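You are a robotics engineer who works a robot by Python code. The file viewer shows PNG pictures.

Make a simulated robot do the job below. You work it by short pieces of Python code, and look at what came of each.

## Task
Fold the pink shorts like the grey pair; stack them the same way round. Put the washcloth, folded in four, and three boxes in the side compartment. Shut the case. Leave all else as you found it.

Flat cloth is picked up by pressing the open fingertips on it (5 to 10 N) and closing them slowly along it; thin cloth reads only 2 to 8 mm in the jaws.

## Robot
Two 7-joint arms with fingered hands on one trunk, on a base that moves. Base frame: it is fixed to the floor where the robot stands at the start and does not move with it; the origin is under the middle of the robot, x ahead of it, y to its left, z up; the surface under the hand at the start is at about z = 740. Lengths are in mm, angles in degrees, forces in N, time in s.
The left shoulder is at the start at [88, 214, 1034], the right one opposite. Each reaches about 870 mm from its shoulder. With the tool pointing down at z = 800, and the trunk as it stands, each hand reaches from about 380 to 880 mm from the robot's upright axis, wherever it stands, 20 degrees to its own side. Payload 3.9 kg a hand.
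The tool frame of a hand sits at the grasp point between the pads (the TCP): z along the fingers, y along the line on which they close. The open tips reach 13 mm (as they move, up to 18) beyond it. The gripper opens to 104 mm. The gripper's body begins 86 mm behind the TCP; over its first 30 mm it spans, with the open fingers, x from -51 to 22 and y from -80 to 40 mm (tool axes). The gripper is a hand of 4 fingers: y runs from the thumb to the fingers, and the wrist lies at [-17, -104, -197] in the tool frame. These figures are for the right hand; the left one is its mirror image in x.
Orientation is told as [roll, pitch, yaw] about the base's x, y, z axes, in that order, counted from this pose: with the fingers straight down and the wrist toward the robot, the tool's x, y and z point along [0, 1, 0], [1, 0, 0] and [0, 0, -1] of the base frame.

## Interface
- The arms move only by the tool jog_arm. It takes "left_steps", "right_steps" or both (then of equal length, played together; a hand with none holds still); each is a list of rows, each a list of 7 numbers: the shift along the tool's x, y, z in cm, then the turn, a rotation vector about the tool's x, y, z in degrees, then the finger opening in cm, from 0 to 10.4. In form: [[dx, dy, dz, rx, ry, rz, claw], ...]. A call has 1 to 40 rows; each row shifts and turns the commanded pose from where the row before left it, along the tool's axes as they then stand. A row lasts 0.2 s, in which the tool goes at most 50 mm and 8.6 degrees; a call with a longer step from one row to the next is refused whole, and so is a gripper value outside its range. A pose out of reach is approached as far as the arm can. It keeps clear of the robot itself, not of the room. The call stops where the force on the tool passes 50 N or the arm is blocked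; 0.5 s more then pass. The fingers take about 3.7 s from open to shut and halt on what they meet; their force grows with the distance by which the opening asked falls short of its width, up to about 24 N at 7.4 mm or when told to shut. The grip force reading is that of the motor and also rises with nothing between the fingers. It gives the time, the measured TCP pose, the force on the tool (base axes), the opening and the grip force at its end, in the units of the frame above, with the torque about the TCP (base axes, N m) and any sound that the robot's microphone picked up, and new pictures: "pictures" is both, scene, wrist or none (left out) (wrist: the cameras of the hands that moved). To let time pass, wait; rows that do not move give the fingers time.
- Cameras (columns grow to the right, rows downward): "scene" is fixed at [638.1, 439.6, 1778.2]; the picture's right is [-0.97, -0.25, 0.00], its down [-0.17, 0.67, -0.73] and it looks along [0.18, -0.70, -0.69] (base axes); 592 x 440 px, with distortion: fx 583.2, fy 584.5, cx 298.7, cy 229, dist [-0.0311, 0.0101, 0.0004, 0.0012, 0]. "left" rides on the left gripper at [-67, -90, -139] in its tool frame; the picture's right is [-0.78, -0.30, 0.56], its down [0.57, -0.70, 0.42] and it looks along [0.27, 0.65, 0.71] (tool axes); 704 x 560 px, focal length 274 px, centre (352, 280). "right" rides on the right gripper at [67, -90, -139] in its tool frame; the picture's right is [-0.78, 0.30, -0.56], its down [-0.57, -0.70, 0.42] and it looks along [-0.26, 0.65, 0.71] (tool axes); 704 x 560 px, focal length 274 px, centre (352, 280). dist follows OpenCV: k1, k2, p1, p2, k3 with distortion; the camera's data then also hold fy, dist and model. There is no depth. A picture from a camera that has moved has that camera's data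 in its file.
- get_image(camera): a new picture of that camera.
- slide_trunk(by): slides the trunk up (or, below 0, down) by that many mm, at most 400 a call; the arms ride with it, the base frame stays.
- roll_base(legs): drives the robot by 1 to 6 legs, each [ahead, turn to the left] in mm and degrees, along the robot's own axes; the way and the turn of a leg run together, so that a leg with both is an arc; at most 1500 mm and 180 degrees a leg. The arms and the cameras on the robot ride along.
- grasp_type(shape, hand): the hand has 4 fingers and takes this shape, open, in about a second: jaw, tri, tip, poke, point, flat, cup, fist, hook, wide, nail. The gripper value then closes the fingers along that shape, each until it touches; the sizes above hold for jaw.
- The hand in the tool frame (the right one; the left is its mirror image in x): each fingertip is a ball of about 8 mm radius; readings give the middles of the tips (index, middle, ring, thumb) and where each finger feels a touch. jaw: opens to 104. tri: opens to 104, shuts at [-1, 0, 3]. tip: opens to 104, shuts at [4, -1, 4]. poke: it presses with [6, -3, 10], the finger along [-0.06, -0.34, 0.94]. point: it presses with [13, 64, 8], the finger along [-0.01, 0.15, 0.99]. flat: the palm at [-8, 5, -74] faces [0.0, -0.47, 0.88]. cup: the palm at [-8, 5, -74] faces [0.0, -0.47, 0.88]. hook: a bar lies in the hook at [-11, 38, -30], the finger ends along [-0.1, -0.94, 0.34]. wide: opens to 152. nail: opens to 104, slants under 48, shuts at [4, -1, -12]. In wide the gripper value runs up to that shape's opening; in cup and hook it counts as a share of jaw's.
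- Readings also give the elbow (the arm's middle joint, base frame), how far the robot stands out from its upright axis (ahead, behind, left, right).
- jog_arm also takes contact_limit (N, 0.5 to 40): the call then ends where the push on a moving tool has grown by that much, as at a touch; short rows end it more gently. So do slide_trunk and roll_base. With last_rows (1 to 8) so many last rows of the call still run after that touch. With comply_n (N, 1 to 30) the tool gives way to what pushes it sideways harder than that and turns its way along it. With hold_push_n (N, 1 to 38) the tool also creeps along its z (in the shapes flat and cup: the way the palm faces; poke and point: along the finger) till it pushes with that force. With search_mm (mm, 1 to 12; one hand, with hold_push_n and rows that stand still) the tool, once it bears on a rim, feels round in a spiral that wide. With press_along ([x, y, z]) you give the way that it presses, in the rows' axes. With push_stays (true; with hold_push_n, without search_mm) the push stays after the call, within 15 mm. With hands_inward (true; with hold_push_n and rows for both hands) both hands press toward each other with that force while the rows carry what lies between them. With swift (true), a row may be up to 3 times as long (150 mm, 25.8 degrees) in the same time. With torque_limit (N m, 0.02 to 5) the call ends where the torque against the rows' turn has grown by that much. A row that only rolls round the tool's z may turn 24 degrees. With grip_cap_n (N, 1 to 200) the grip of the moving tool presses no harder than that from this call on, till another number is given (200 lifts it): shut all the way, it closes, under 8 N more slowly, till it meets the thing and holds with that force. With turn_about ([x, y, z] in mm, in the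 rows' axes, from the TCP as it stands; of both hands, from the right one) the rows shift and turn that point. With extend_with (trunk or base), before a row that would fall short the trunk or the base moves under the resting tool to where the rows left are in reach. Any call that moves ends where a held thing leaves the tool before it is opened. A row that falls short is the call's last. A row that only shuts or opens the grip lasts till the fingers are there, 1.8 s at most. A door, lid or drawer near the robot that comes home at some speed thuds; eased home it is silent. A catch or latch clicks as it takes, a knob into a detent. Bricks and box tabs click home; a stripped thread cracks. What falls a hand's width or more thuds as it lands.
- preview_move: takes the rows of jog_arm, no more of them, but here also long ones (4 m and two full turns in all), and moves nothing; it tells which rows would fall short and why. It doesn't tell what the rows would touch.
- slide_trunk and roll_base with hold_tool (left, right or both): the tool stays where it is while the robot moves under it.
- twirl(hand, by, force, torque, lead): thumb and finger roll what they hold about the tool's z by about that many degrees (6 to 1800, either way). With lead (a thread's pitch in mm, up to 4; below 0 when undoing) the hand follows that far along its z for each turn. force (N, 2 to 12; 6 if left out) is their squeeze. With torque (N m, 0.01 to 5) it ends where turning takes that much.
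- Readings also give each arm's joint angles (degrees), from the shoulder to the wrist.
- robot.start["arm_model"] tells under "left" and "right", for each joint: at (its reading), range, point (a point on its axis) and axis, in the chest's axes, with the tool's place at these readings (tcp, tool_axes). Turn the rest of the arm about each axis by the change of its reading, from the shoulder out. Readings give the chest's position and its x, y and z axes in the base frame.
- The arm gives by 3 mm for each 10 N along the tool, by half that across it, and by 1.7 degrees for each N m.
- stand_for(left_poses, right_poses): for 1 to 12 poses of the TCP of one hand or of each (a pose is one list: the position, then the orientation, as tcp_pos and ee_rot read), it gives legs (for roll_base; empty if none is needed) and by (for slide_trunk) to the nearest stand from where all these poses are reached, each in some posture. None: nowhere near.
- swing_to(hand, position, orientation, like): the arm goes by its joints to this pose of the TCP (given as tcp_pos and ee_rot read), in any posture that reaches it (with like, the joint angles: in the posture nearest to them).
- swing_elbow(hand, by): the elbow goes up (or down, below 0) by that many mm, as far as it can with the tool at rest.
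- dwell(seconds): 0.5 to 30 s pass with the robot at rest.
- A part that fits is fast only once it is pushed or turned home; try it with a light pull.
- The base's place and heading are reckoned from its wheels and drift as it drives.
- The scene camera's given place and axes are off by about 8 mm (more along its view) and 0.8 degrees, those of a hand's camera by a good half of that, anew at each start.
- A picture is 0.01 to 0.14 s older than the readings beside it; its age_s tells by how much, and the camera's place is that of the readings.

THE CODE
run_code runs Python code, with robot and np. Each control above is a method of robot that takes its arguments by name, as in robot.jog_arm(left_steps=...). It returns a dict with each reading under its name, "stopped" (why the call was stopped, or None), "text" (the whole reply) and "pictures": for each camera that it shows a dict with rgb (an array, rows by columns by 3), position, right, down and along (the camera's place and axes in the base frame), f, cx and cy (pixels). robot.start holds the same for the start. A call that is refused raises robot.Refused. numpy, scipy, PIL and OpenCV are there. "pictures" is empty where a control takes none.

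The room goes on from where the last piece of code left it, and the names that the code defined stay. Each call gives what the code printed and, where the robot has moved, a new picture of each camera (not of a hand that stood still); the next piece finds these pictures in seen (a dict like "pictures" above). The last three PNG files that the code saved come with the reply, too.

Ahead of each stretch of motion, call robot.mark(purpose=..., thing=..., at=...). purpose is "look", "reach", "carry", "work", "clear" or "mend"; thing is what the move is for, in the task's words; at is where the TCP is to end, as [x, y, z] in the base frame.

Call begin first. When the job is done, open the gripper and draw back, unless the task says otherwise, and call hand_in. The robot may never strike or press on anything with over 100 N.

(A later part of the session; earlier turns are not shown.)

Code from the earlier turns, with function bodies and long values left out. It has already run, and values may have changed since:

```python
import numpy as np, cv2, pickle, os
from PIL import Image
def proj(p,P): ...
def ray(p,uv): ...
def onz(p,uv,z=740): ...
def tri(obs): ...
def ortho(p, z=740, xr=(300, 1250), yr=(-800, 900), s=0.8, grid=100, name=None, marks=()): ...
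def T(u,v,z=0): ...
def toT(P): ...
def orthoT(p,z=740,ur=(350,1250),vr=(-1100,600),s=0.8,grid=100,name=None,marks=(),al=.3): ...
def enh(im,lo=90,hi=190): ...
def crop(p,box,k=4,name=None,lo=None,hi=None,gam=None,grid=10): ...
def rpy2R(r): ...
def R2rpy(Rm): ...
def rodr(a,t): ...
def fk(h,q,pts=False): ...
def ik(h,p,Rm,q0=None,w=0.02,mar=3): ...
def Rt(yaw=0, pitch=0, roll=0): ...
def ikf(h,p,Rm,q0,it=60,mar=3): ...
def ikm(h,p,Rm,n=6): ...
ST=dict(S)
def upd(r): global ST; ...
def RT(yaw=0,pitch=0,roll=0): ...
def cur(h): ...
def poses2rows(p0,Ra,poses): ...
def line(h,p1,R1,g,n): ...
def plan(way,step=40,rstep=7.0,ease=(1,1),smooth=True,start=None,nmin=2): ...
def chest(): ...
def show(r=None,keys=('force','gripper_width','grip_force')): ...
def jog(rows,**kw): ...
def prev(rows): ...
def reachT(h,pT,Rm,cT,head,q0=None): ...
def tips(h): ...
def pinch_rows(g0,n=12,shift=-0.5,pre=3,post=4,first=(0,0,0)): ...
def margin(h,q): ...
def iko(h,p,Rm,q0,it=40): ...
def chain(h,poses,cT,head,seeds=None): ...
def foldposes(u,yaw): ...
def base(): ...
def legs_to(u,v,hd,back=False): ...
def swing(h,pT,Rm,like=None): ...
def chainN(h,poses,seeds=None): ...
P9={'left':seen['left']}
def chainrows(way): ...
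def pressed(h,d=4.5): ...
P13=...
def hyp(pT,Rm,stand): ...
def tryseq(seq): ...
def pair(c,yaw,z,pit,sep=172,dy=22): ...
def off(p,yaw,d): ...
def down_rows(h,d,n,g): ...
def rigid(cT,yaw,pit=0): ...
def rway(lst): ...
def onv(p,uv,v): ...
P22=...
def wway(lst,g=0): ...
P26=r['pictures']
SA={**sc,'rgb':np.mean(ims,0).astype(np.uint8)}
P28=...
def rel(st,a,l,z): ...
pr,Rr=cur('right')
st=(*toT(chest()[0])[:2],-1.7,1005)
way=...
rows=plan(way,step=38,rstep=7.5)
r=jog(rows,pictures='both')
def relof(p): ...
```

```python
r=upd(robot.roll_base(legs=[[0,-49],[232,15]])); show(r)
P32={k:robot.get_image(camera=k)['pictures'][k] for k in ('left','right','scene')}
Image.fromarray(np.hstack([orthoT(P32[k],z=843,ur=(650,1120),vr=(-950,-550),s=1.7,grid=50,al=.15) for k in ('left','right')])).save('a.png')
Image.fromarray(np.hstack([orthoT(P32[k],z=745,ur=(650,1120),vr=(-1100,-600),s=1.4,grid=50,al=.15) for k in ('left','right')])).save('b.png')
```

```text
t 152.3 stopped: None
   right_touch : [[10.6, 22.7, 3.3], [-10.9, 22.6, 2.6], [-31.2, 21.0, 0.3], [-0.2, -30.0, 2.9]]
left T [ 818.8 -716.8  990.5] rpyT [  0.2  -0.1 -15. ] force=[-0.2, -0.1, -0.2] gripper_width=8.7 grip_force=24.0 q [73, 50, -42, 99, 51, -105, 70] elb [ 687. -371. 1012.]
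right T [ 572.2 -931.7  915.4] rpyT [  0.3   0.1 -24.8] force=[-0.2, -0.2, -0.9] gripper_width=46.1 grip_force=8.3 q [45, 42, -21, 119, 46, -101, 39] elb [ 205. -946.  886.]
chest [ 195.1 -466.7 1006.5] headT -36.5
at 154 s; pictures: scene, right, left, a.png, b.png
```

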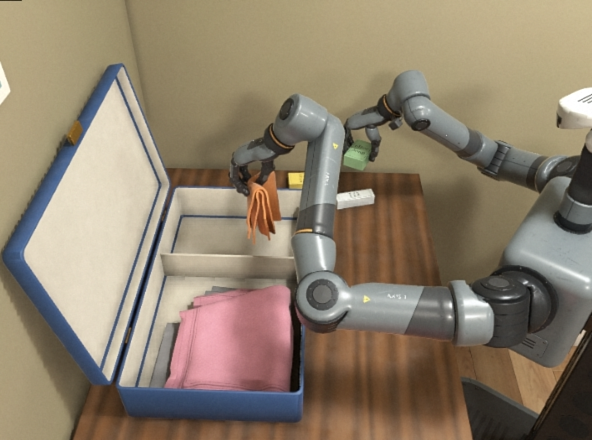

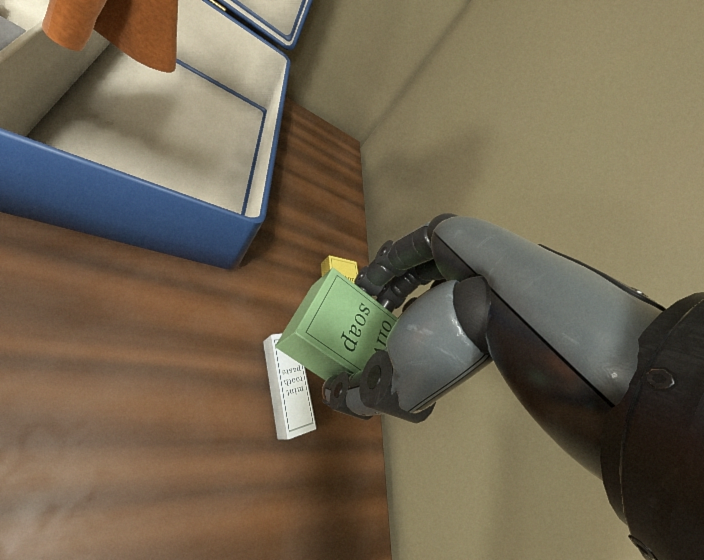

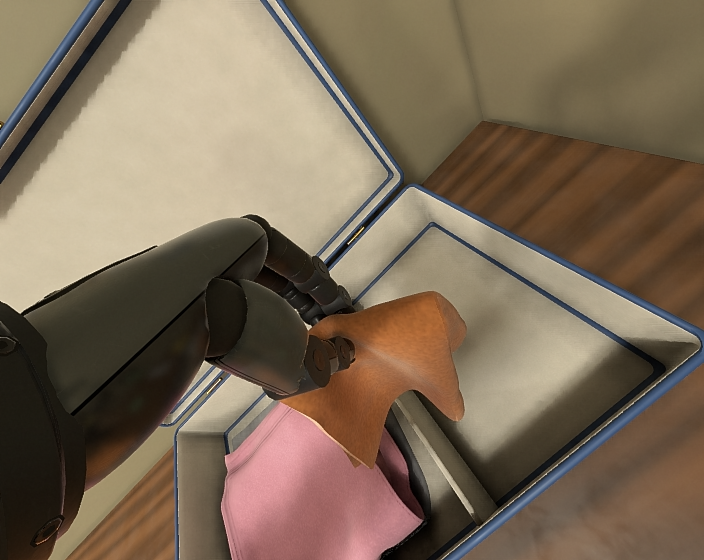

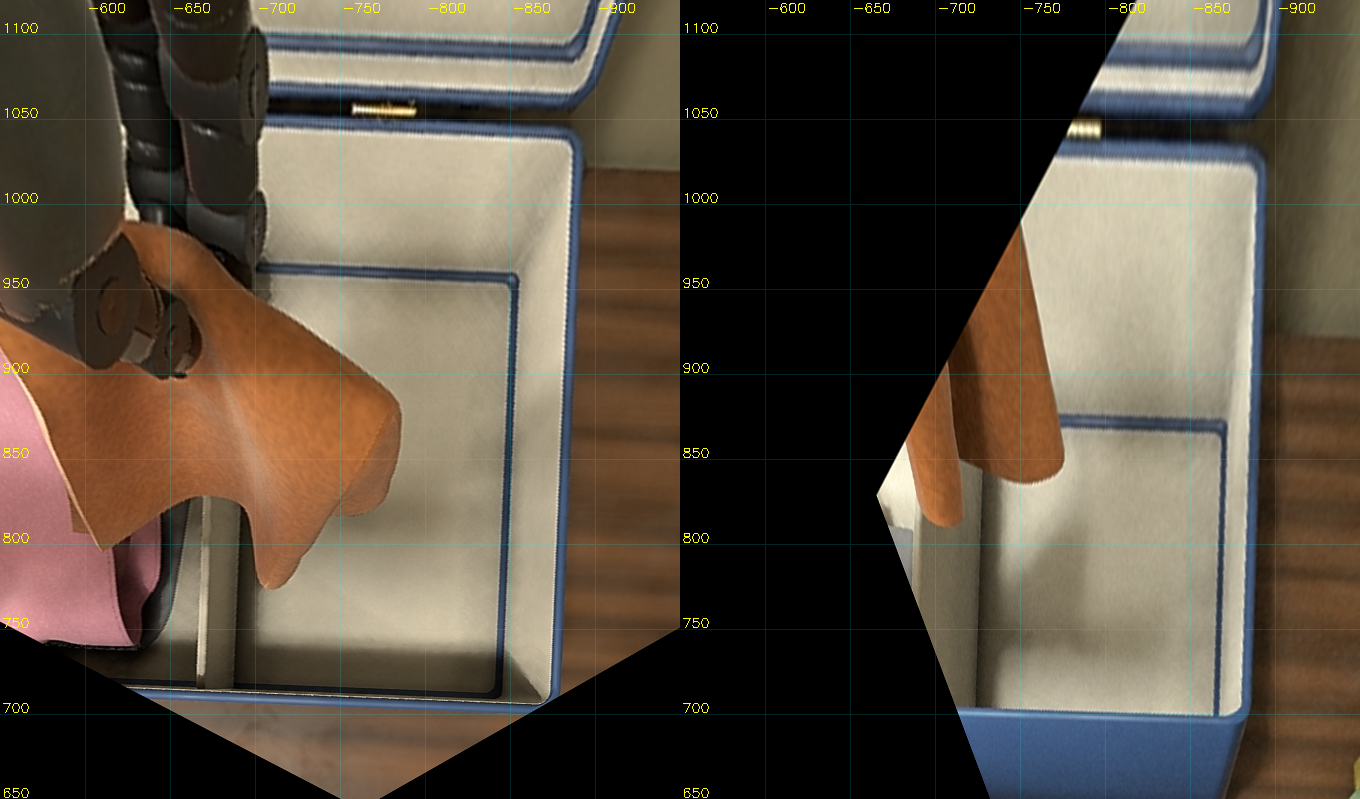

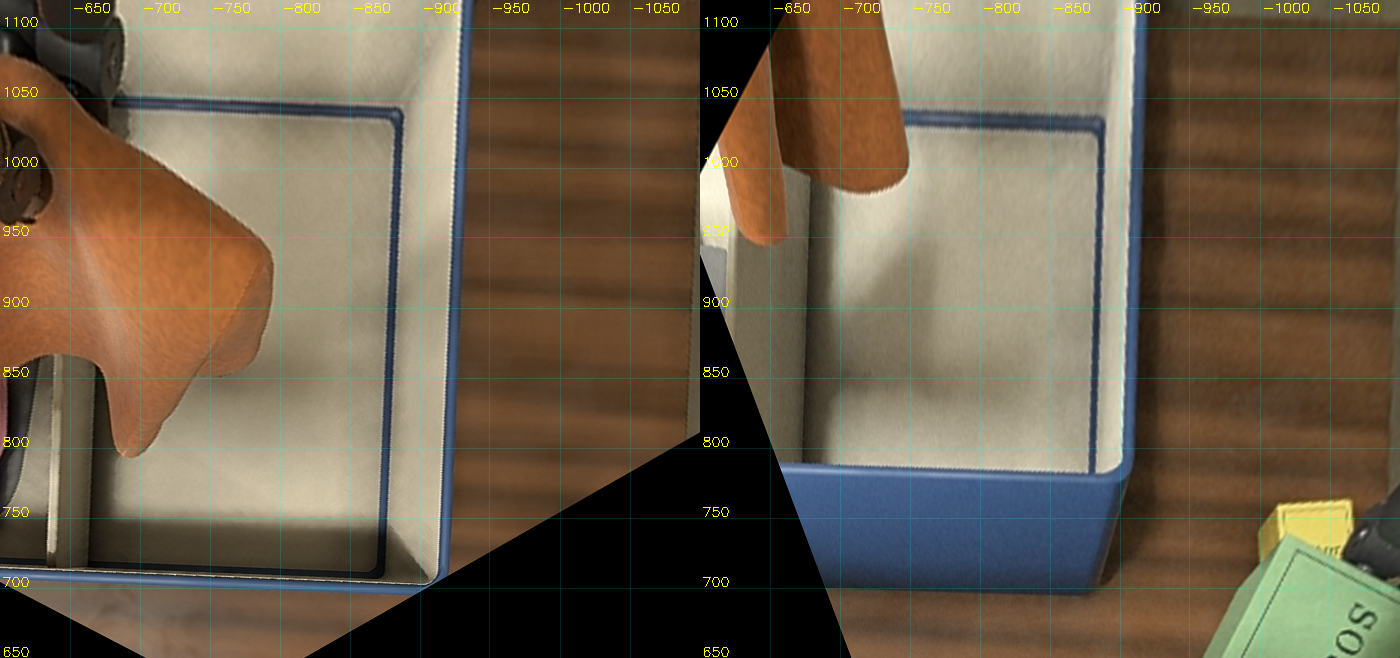

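```python
robot.mark(purpose='carry',thing='washcloth',at=T(997,-767,770).tolist())
rows=plan({'left':[(T(808,-755,930),RT(-4,0),0),(T(828,-760,878),RT(-2,0),0),(T(885,-763,845),RT(-2,4),0),(T(950,-765,805),RT(-2,10),0),(T(997,-767,772),RT(-2,15),0)]},step=25)
r=prev(rows)
if 'every row' in r['text']:
    r=jog(rows,pictures='both'); P33=r['pictures']; crop(P33['scene'],(140,150,340,300),5,'c.png')
    P33['right']=robot.get_image(camera='right')['pictures']['right']
    Image.fromarray(np.hstack([orthoT(P33[k],z=752,ur=(800,1080),vr=(-920,-640),s=2.4,grid=50,al=.15) for k in ('left','right')])).save('b.png')
```

```text
16 rows; every row is in reach
left fingertips at the last pose, as now bent (base frame): [[1158.0, -529.0, 771.0], [1158.0, -509.0, 772.0], [1146.0, -492.0, 773.0], [1137.0, -521.0, 769.0]]
t 158.0 stopped: None
   left_touch : [None, [11.0, 52.4, -27.8], None, None]
   right_touch : [[9.5, 23.0, 4.2], [-10.4, 22.0, 4.5], [-30.9, 20.0, 1.2], [1.1, -30.3, 2.9]]
   left joints allow a turn about the tool's z of : [70.0, -20.0]
left T [ 996.8 -767.1  772.4] rpyT [  0.1 -14.9  -2.2] force=[-2.0, -0.9, 0.8] gripper_width=8.2 grip_force=23.6 q [69, 31, -66, 51, 25, -66, 81] elb [ 658. -450.  943.]
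right T [ 572.3 -931.7  915.3] rpyT [  0.3   0.1 -24.8] force=[-0.1, 0.0, -1.0] gripper_width=45.6 grip_force=8.2 q [45, 42, -21, 119, 46, -101, 39] elb [ 205. -946.  885.]
chest [ 195.3 -466.9 1005.9] headT -36.5
at 158 s; pictures: scene, left, c.png, b.png
```

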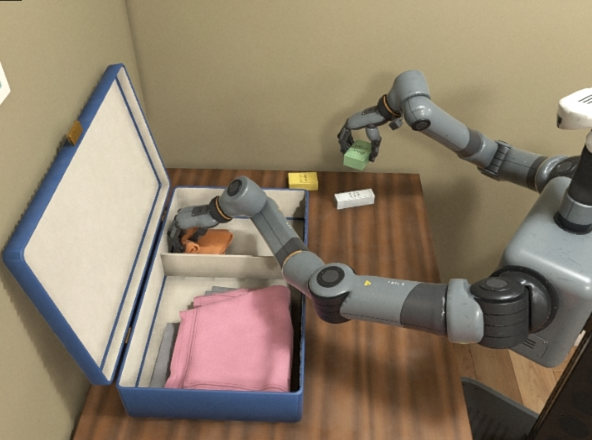

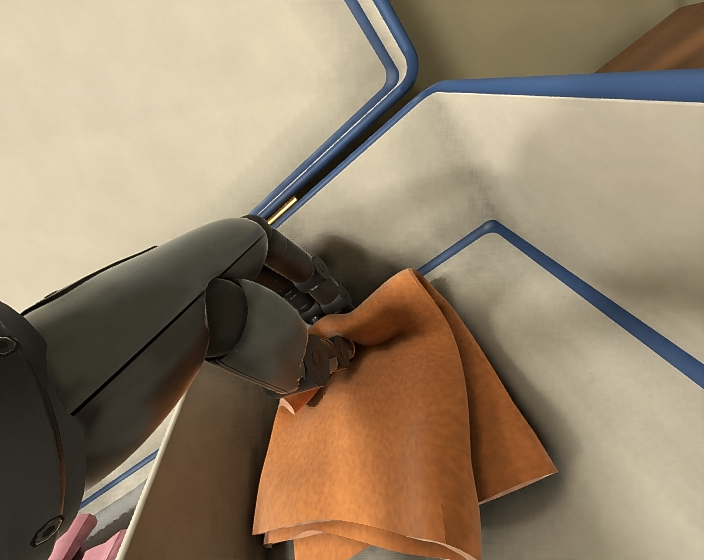

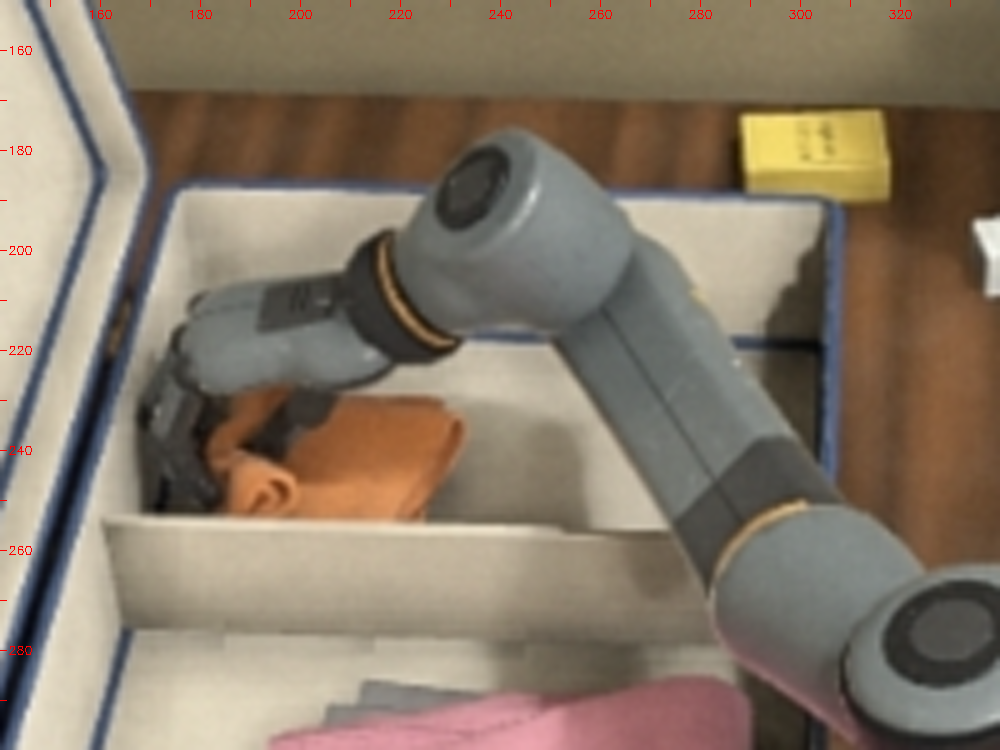

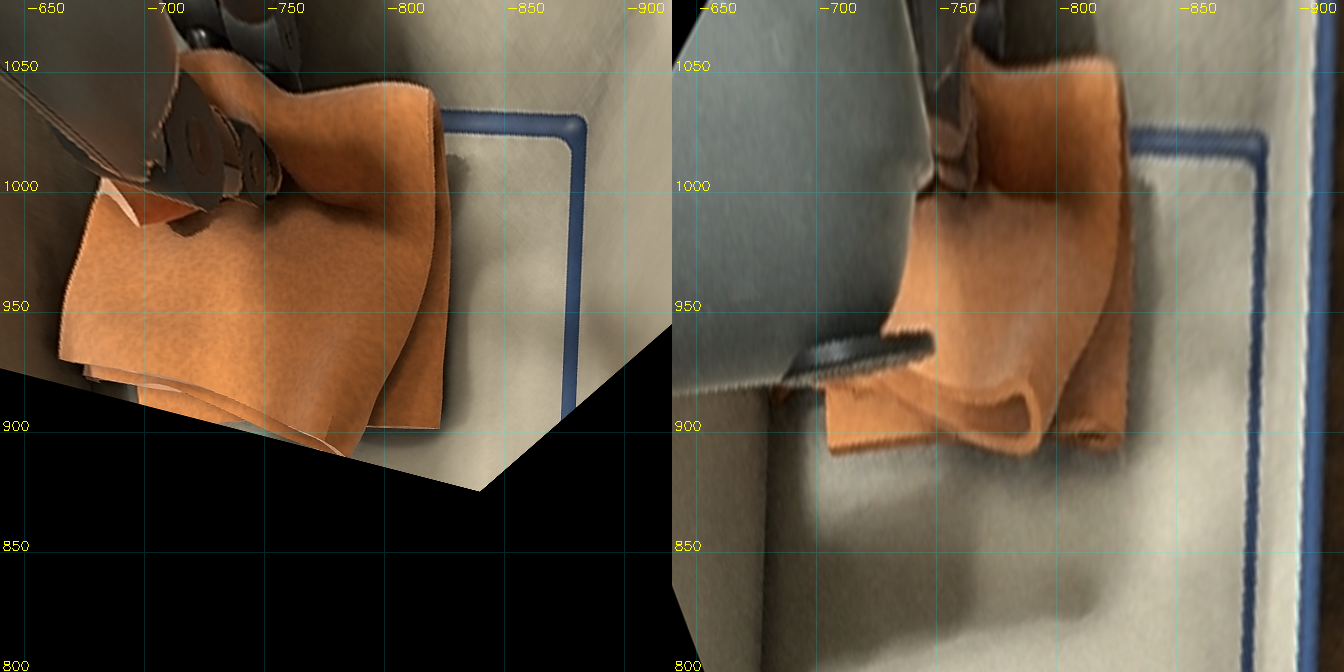

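```python
pl,Rl=cur('left'); st=(*toT(chest()[0])[:2],-36.5,1005)
robot.mark(purpose='clear',thing='washcloth',at=T(880,-600,960).tolist())
rows=plan({'left':[(pl+T(-5,0,1),Rl,18),(pl+T(-11,0,8),Rl,30),(pl+T(-18,0,40),Rl,34),(T(955,-755,880),RT(-4,12),40),(T(880,-620,965),RT(-15,5),60)]},step=32,ease=(0,1))
r=prev(rows)
if 'every row' in r['text']:
    r=jog(rows,pictures='both'); P34=r['pictures']; crop(P34['scene'],(140,150,340,300),5,'c.png')
    P34['right']=robot.get_image(camera='right')['pictures']['right']
    Image.fromarray(np.hstack([orthoT(P34[k],z=754,ur=(800,1080),vr=(-920,-640),s=2.4,grid=50,al=.15) for k in ('left','right')])).save('b.png')
```

```text
14 rows; every row is in reach
left fingertips at the last pose, as now bent (base frame): [[1009.0, -415.0, 961.0], [1015.0, -396.0, 961.0], [1007.0, -376.0, 964.0], [991.0, -403.0, 963.0]]
t 161.3 stopped: None
   right_touch : [[9.4, 22.9, 3.5], [-10.6, 22.6, 4.0], [-30.9, 21.5, 1.5], [0.2, -29.3, 2.7]]
   left joints allow a turn about the tool's z of : [140.0, -120.0]
left T [ 879.3 -620.3  963.8] rpyT [  0.1  -4.9 -14.8] force=[0.0, -0.3, -0.1] gripper_width=61.4 grip_force=0.1 q [61, 70, -39, 109, 53, -92, 66] elb [ 676. -263. 1011.]
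right T [ 572.7 -931.6  915.1] rpyT [  0.3   0.1 -24.8] force=[-0.2, 0.1, -0.9] gripper_width=45.6 grip_force=8.1 q [45, 42, -21, 120, 46, -101, 39] elb [ 204. -946.  886.]
chest [ 195.8 -466.7 1007.2] headT -36.5
at 161 s; pictures: scene, left, c.png, b.png
```

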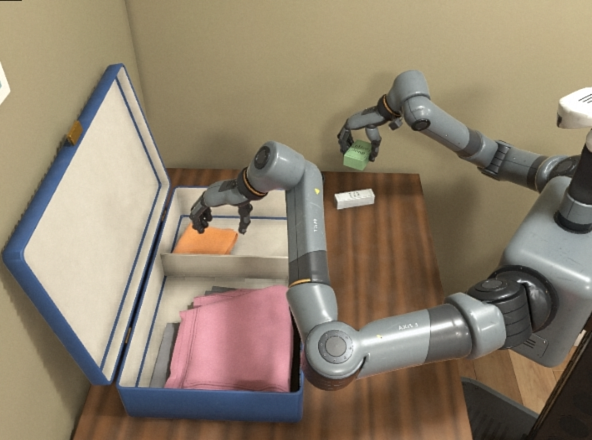

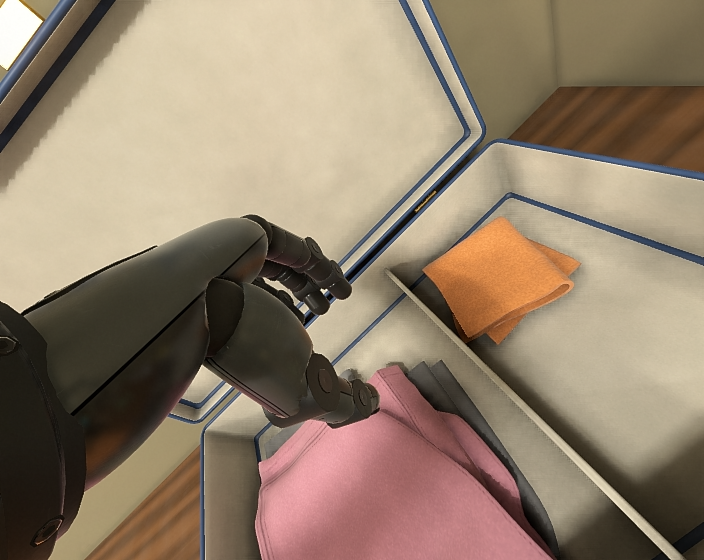

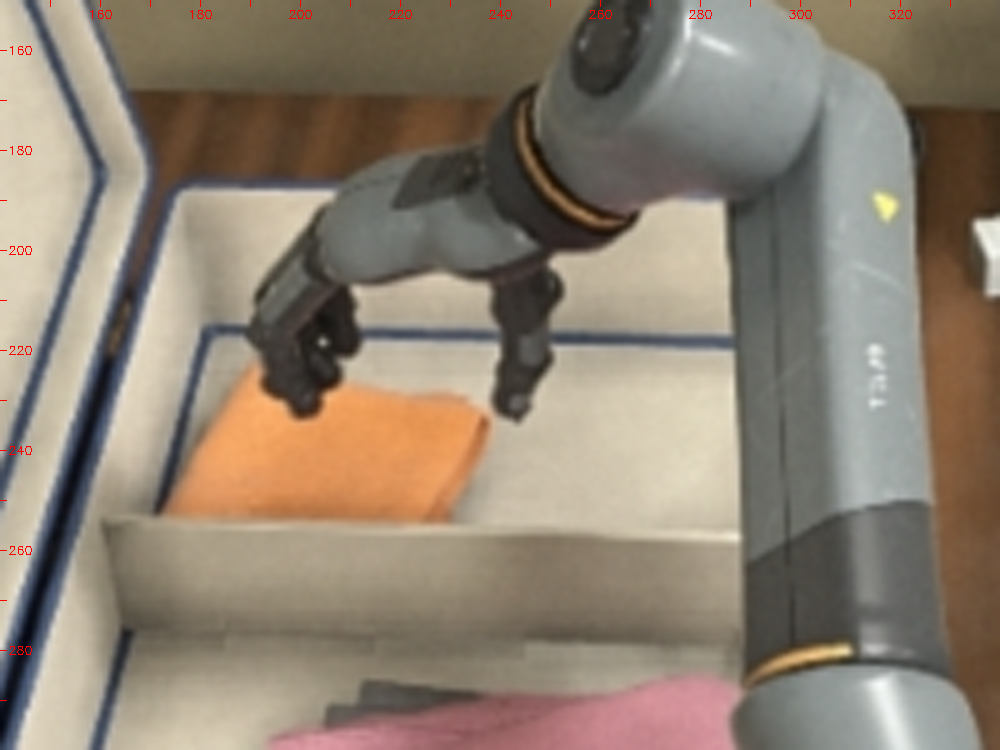

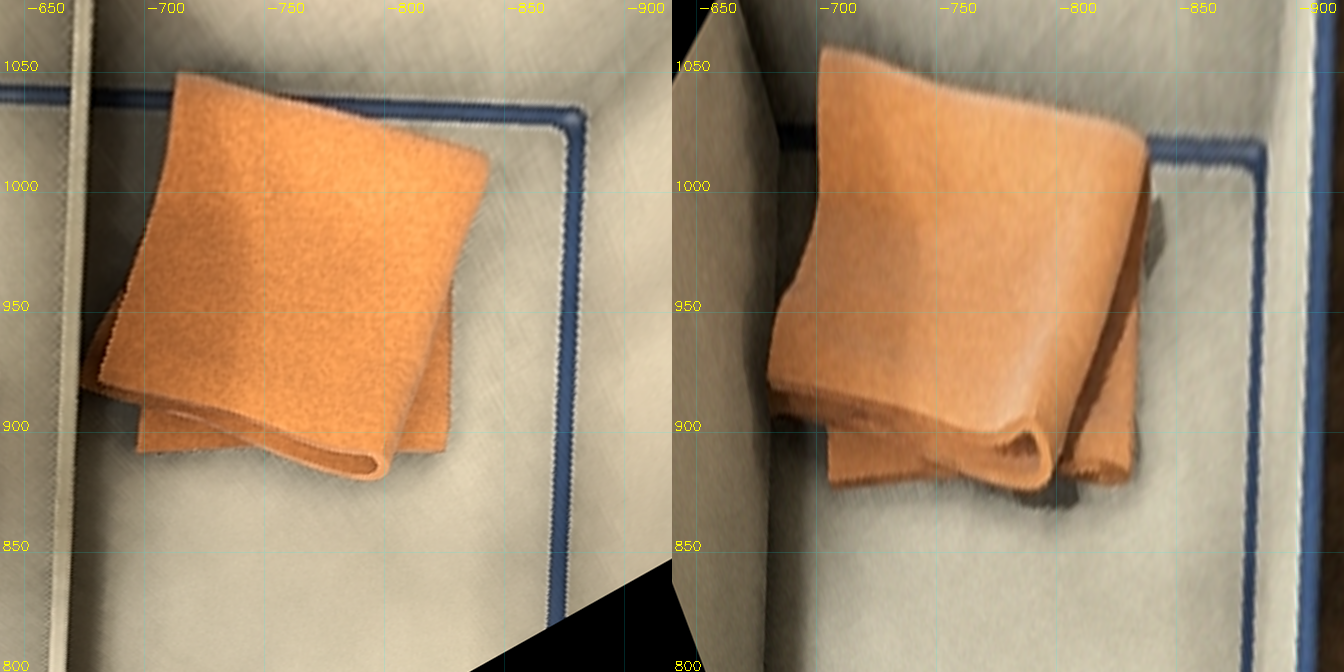

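```python
def z4(p,c,w=45,k=7): 
    x0=int(np.clip(c[0]-w,0,p['rgb'].shape[1]-2*w));y0=int(np.clip(c[1]-w,0,p['rgb'].shape[0]-2*w))
    return crop(p,(x0,y0,x0+2*w,y0+2*w),k*45/w,gam=.8,grid=10)
Image.fromarray(np.vstack([np.hstack([z4(P34['left'],(30,40)),z4(P26['right'],(628,78))]),np.hstack([z4(SA,(75,132),15),z4(P28['right'],(305,80))])])).save('a.png')
crop(SA,(0,50,190,400),3,'b.png',gam=.8)
Image.fromarray(np.hstack([z4(P13['left'],(30,90),90),z4(P9['left'],(90,100),90)])).save('c.png')
```

```text
at 161 s; pictures: a.png, b.png, c.png
```

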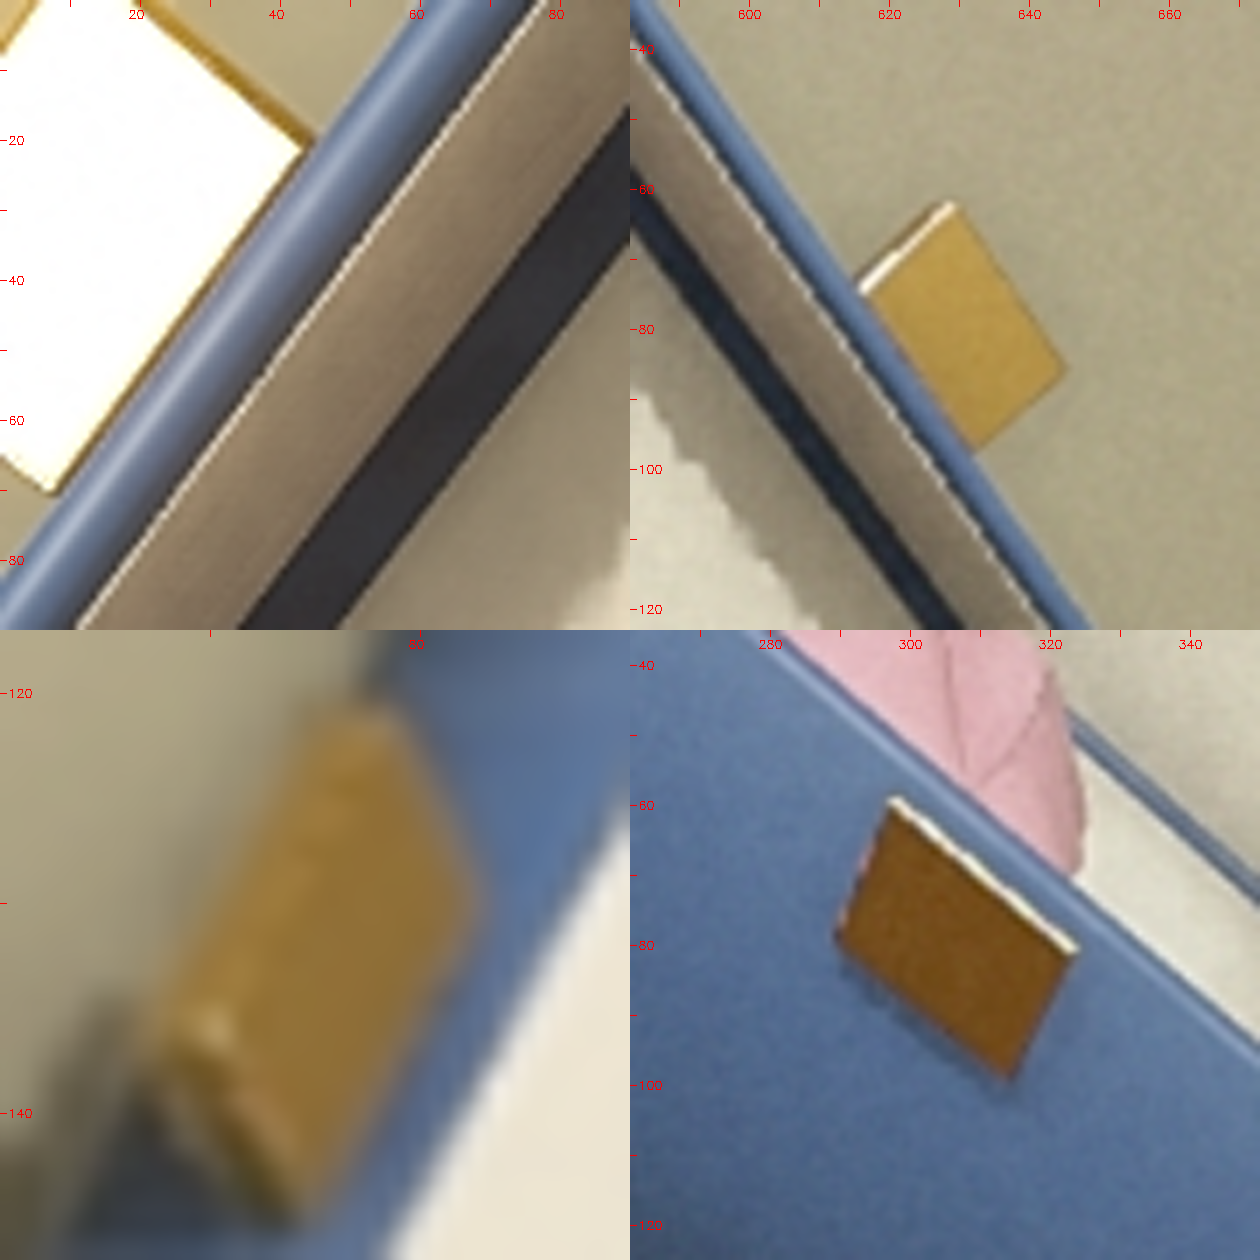

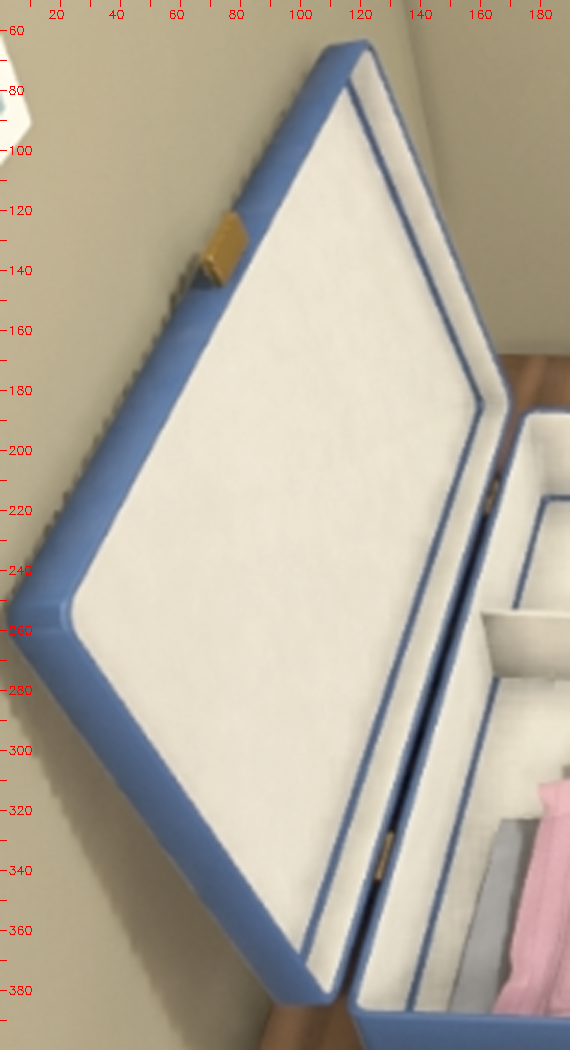

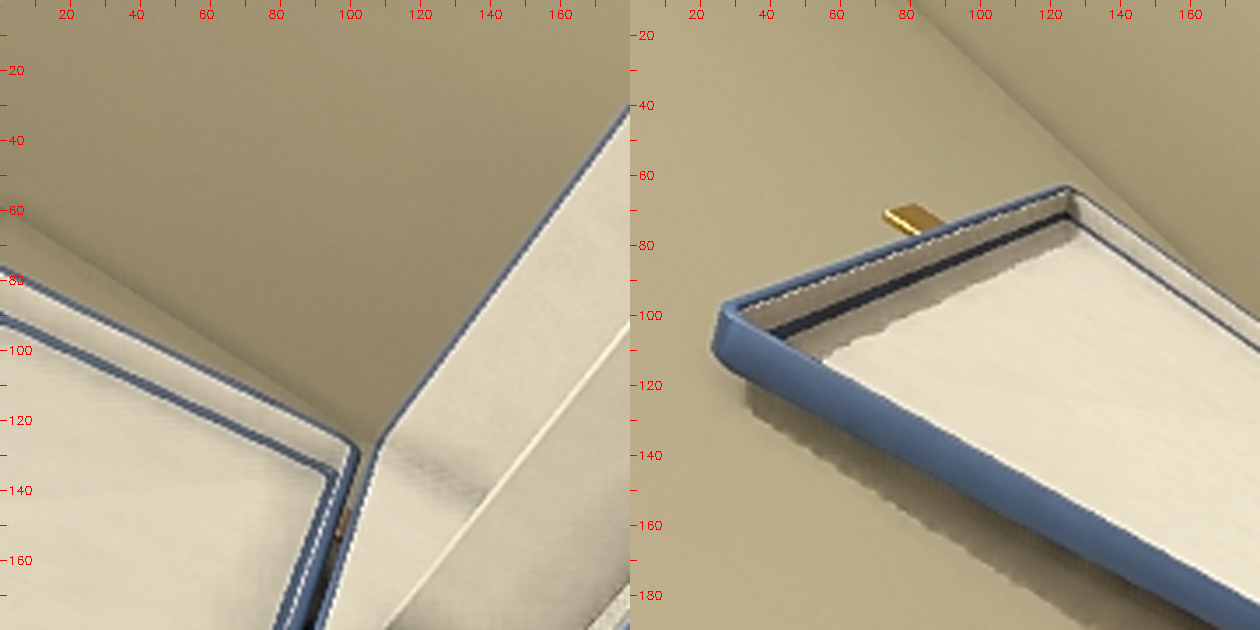

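```python
robot.mark(purpose='carry',thing='green box',at=T(785,-722,763).tolist())
rows=plan({'left':[(T(920,-590,1090),RT(-8,22),50),(T(990,-590,1190),RT(-3,38),42),(T(1030,-595,1225),RT(-2,45),36),(T(1040,-597,1230),RT(-2,45),36)],
           'right':[(T(690,-830,920),RT(-12),0),(T(780,-732,895),RT(-2),0),(T(787,-722,835),RT(-2),0),(T(787,-722,785),RT(-2),0)]},step=38)
r=prev(rows)
if 'every row' in r['text']:
    r=jog(rows,pictures='both'); P35=r['pictures']; crop(P35['scene'],(200,150,400,300),5,'c.png')
```

```text
13 rows; every row is in reach
left fingertips at the last pose, as now bent (base frame): [[1178.0, -351.0, 1255.0], [1174.0, -330.0, 1255.0], [1167.0, -309.0, 1257.0], [1123.0, -351.0, 1201.0]]
right fingertips at the last pose, as now bent (base frame): [[955.0, -513.0, 781.0], [959.0, -532.0, 781.0], [961.0, -553.0, 784.0], [894.0, -534.0, 782.0]]
t 164.3 stopped: None
   right_touch : [[10.1, 23.0, 4.5], [-10.4, 21.8, 3.9], [-31.4, 19.9, -0.3], [0.2, -30.1, 2.9]]
   left joints allow a turn about the tool's z of : [90.0, -60.0]
   right joints allow a turn about the tool's z of : [80.0, -70.0]
left T [1040.2 -596.2 1230.8] rpyT [ -0.5 -45.1  -1.8] force=[-1.8, -2.2, -0.7] gripper_width=35.4 grip_force=0.0 q [87, 63, -50, 74, 22, -73, 59] elb [ 681. -331. 1088.]
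right T [ 787.  -721.8  784.9] rpyT [-0.1 -0.1 -2.1] force=[-0.2, 0.0, -0.8] gripper_width=45.6 grip_force=8.1 q [65, 13, -55, 80, 40, -72, 36] elb [ 357. -845.  903.]
chest [ 196.  -466.8 1007. ] headT -36.5
at 164 s; pictures: scene, right, left, c.png
```

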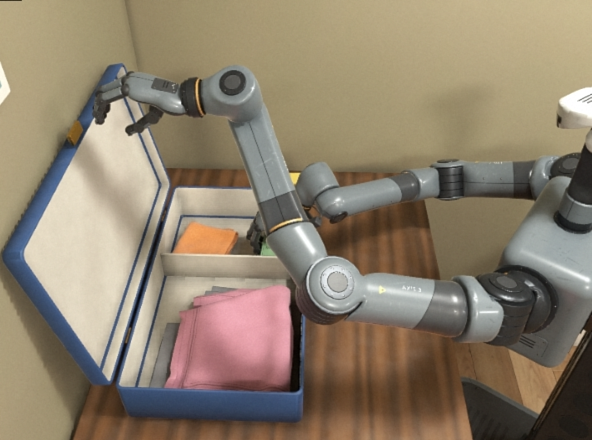

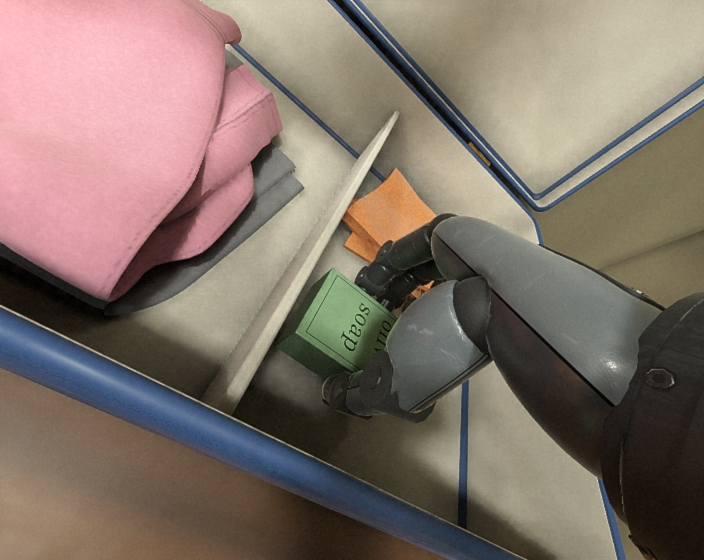

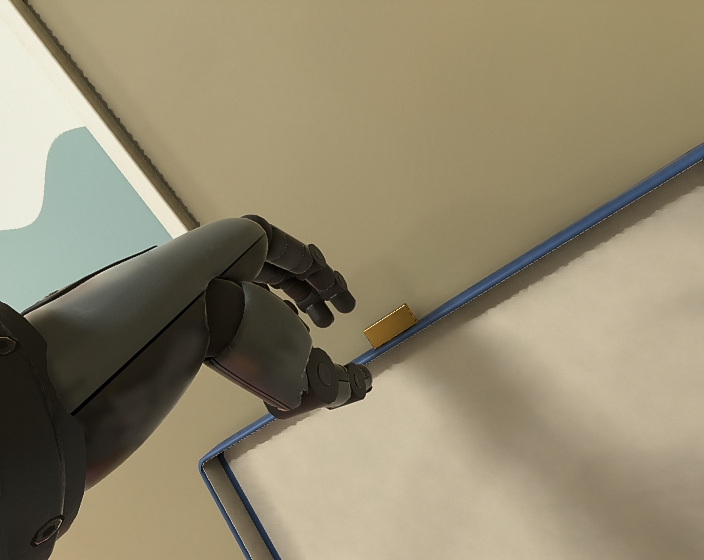

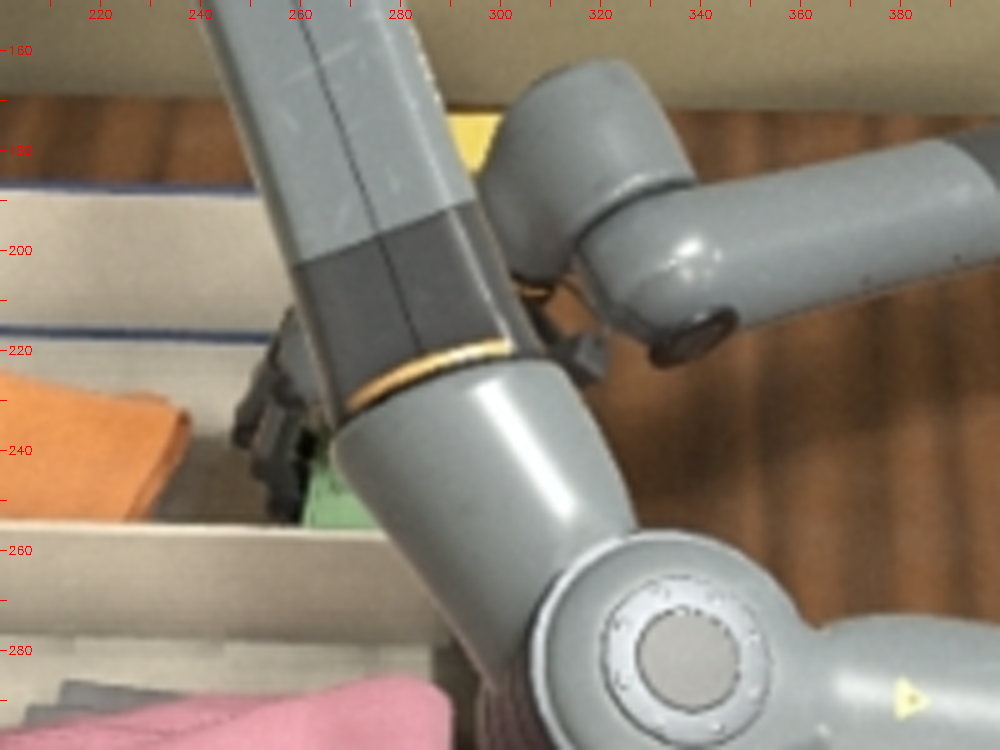

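```python
r=jog({'right_steps':down_rows('right',30,8,0)},contact_limit=3,pictures='wrist'); P36=r['pictures']
R=P32['right']
Image.fromarray(np.hstack([orthoT(R,z=762,ur=(480,800),vr=(-1120,-860),s=2.4,grid=50,al=.15),orthoT(P22['right'],z=762,ur=(480,800),vr=(-1120,-860),s=2.4,grid=50,al=.15)])).save('b.png')
```

```text
t 166.7 stopped: stopped in row 8 (right hand): the force on the tool changed by as much as was asked; the commanded pose now lies on the row's line, as far along as the tool got
   right_touch : [[9.9, 22.5, 3.4], [-11.0, 21.6, 4.2], [-32.2, 21.7, 0.4], [-1.0, -30.0, 3.3]]
   right joints allow a turn about the tool's z of : [70.0, -70.0]
   stopped in row 8 (right hand) : the force on the tool changed by as much as was asked; the commanded pose now lies on the row's line, as far along as the tool got
left T [1040.3 -596.  1230.6] rpyT [ -0.5 -45.1  -1.8] force=[-1.7, -1.9, -0.5] gripper_width=35.4 grip_force=0.1 q [87, 63, -50, 74, 22, -73, 59] elb [ 681. -331. 1088.]
right T [ 787.  -722.2  759.3] rpyT [-0.1 -0.1 -2.1] force=[-0.2, 0.3, -0.4] gripper_width=44.5 grip_force=8.0 q [63, 12, -56, 79, 38, -69, 36] elb [ 354. -842.  892.]
chest [ 195.9 -466.6 1007. ] headT -36.5
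at 167 s; pictures: scene, right, b.png
```

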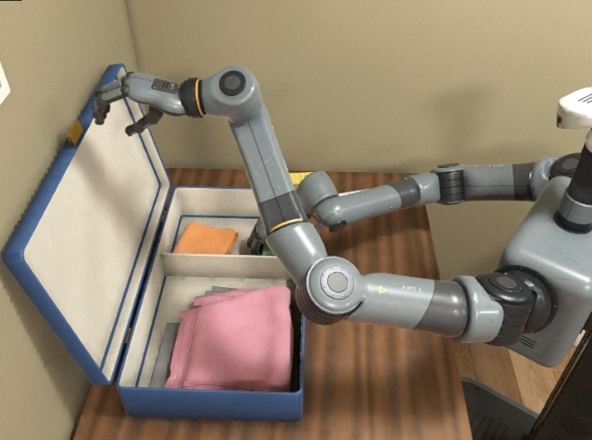

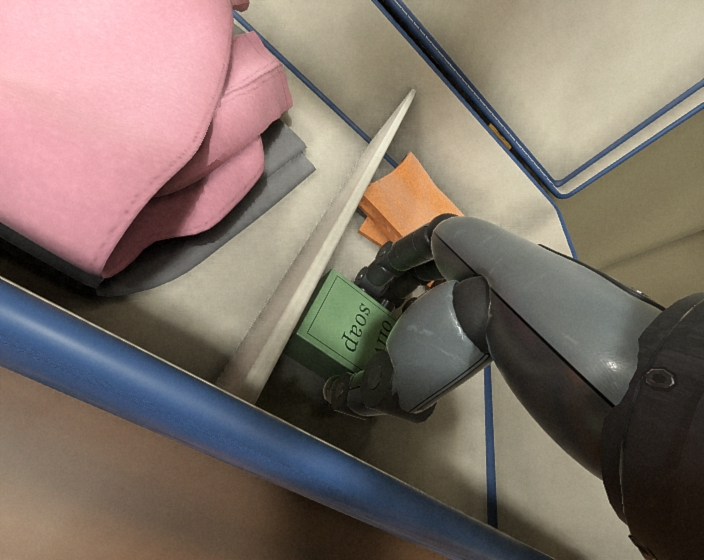

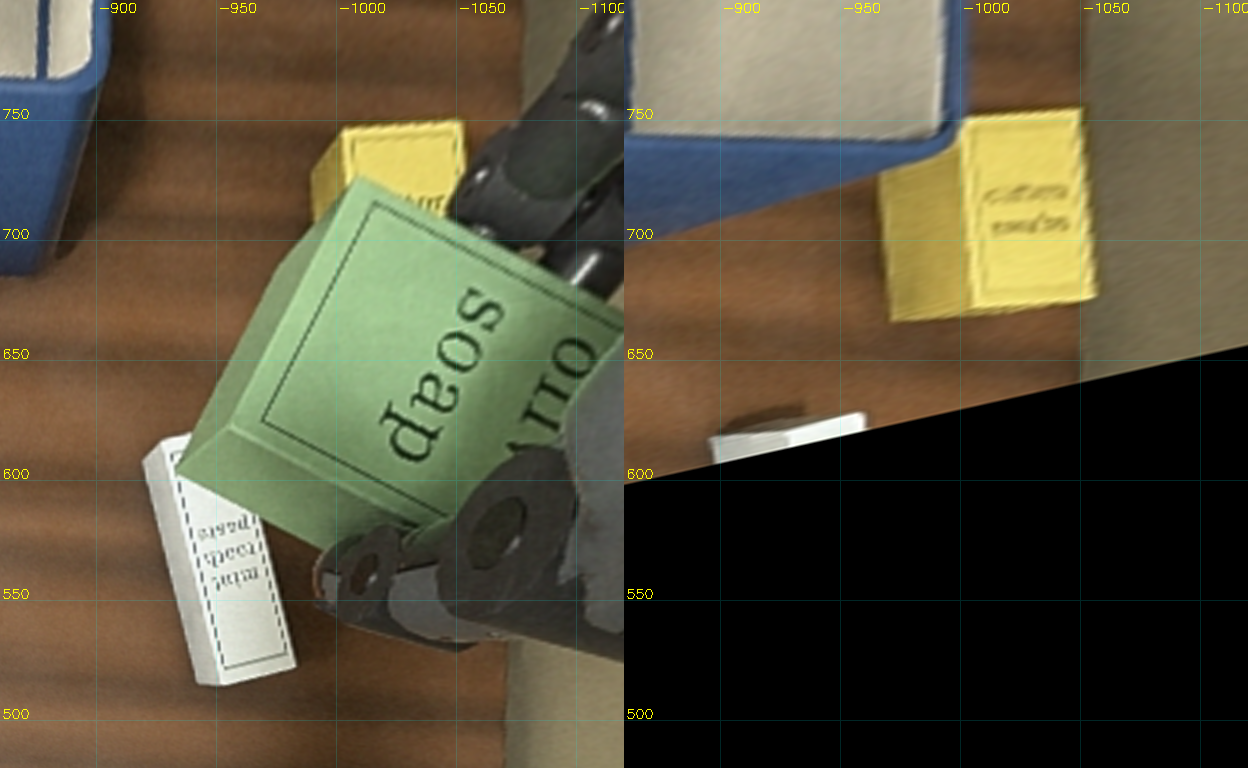

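```python
pr,Rr=cur('right')
robot.mark(purpose='reach',thing='yellow box',at=T(707,-1008,753).tolist())
rows=plan({'right':[(pr+T(1,0,0),Rr,58),(pr+T(3,0,35),Rr,60),(T(785,-735,880),RT(-8),64),(T(740,-880,895),RT(-52),88),(T(708,-990,850),RT(-84),100),(T(706,-1003,800),RT(-87),100)]},step=42,rstep=8,ease=(0,1),start={'right':(pr,Rr,46)})
rows['right_steps']=[[0,0,0,0,0,0,5.6]]+rows['right_steps']
for x in rows['right_steps']: x[6]=max(x[6],5.6)
r=prev(rows)
if 'every row' in r['text']:
    r=jog(rows,pictures='both'); P37=r['pictures']
    Image.fromarray(np.hstack([orthoT(P37['right'],z=z,ur=(600,880),vr=(-1140,-900),s=2.6,grid=50,al=.15,marks=tips('right')) for z in (762,736)])).save('b.png'); print(tips('right').round(0))
```

```text
18 rows; every row is in reach
right fingertips at the last pose, as now bent (base frame): [[930.0, -843.0, 795.0], [911.0, -848.0, 795.0], [890.0, -853.0, 798.0], [904.0, -784.0, 796.0]]
t 171.6 stopped: None
   right joints allow a turn about the tool's z of : [30.0, -130.0]
left T [1040.2 -596.1 1230.7] rpyT [ -0.5 -45.1  -1.8] force=[-1.6, -1.9, -0.6] gripper_width=35.4 grip_force=0.1 q [86, 63, -50, 74, 22, -73, 59] elb [ 681. -331. 1088.]
right T [  705.6 -1003.1   798.7] rpyT [ -0.2   0.2 -86.9] force=[-0.3, 0.2, 0.1] gripper_width=97.2 grip_force=0.0 q [66, 20, -47, 62, 22, -100, 89] elb [ 343. -876.  922.]
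chest [ 195.7 -466.6 1007.9] headT -36.5
[[  720. -1057.   794.]
 [  698. -1061.   795.]
 [  674. -1063.   799.]
 [  702.  -945.   797.]]
at 172 s; pictures: scene, right, b.png
```

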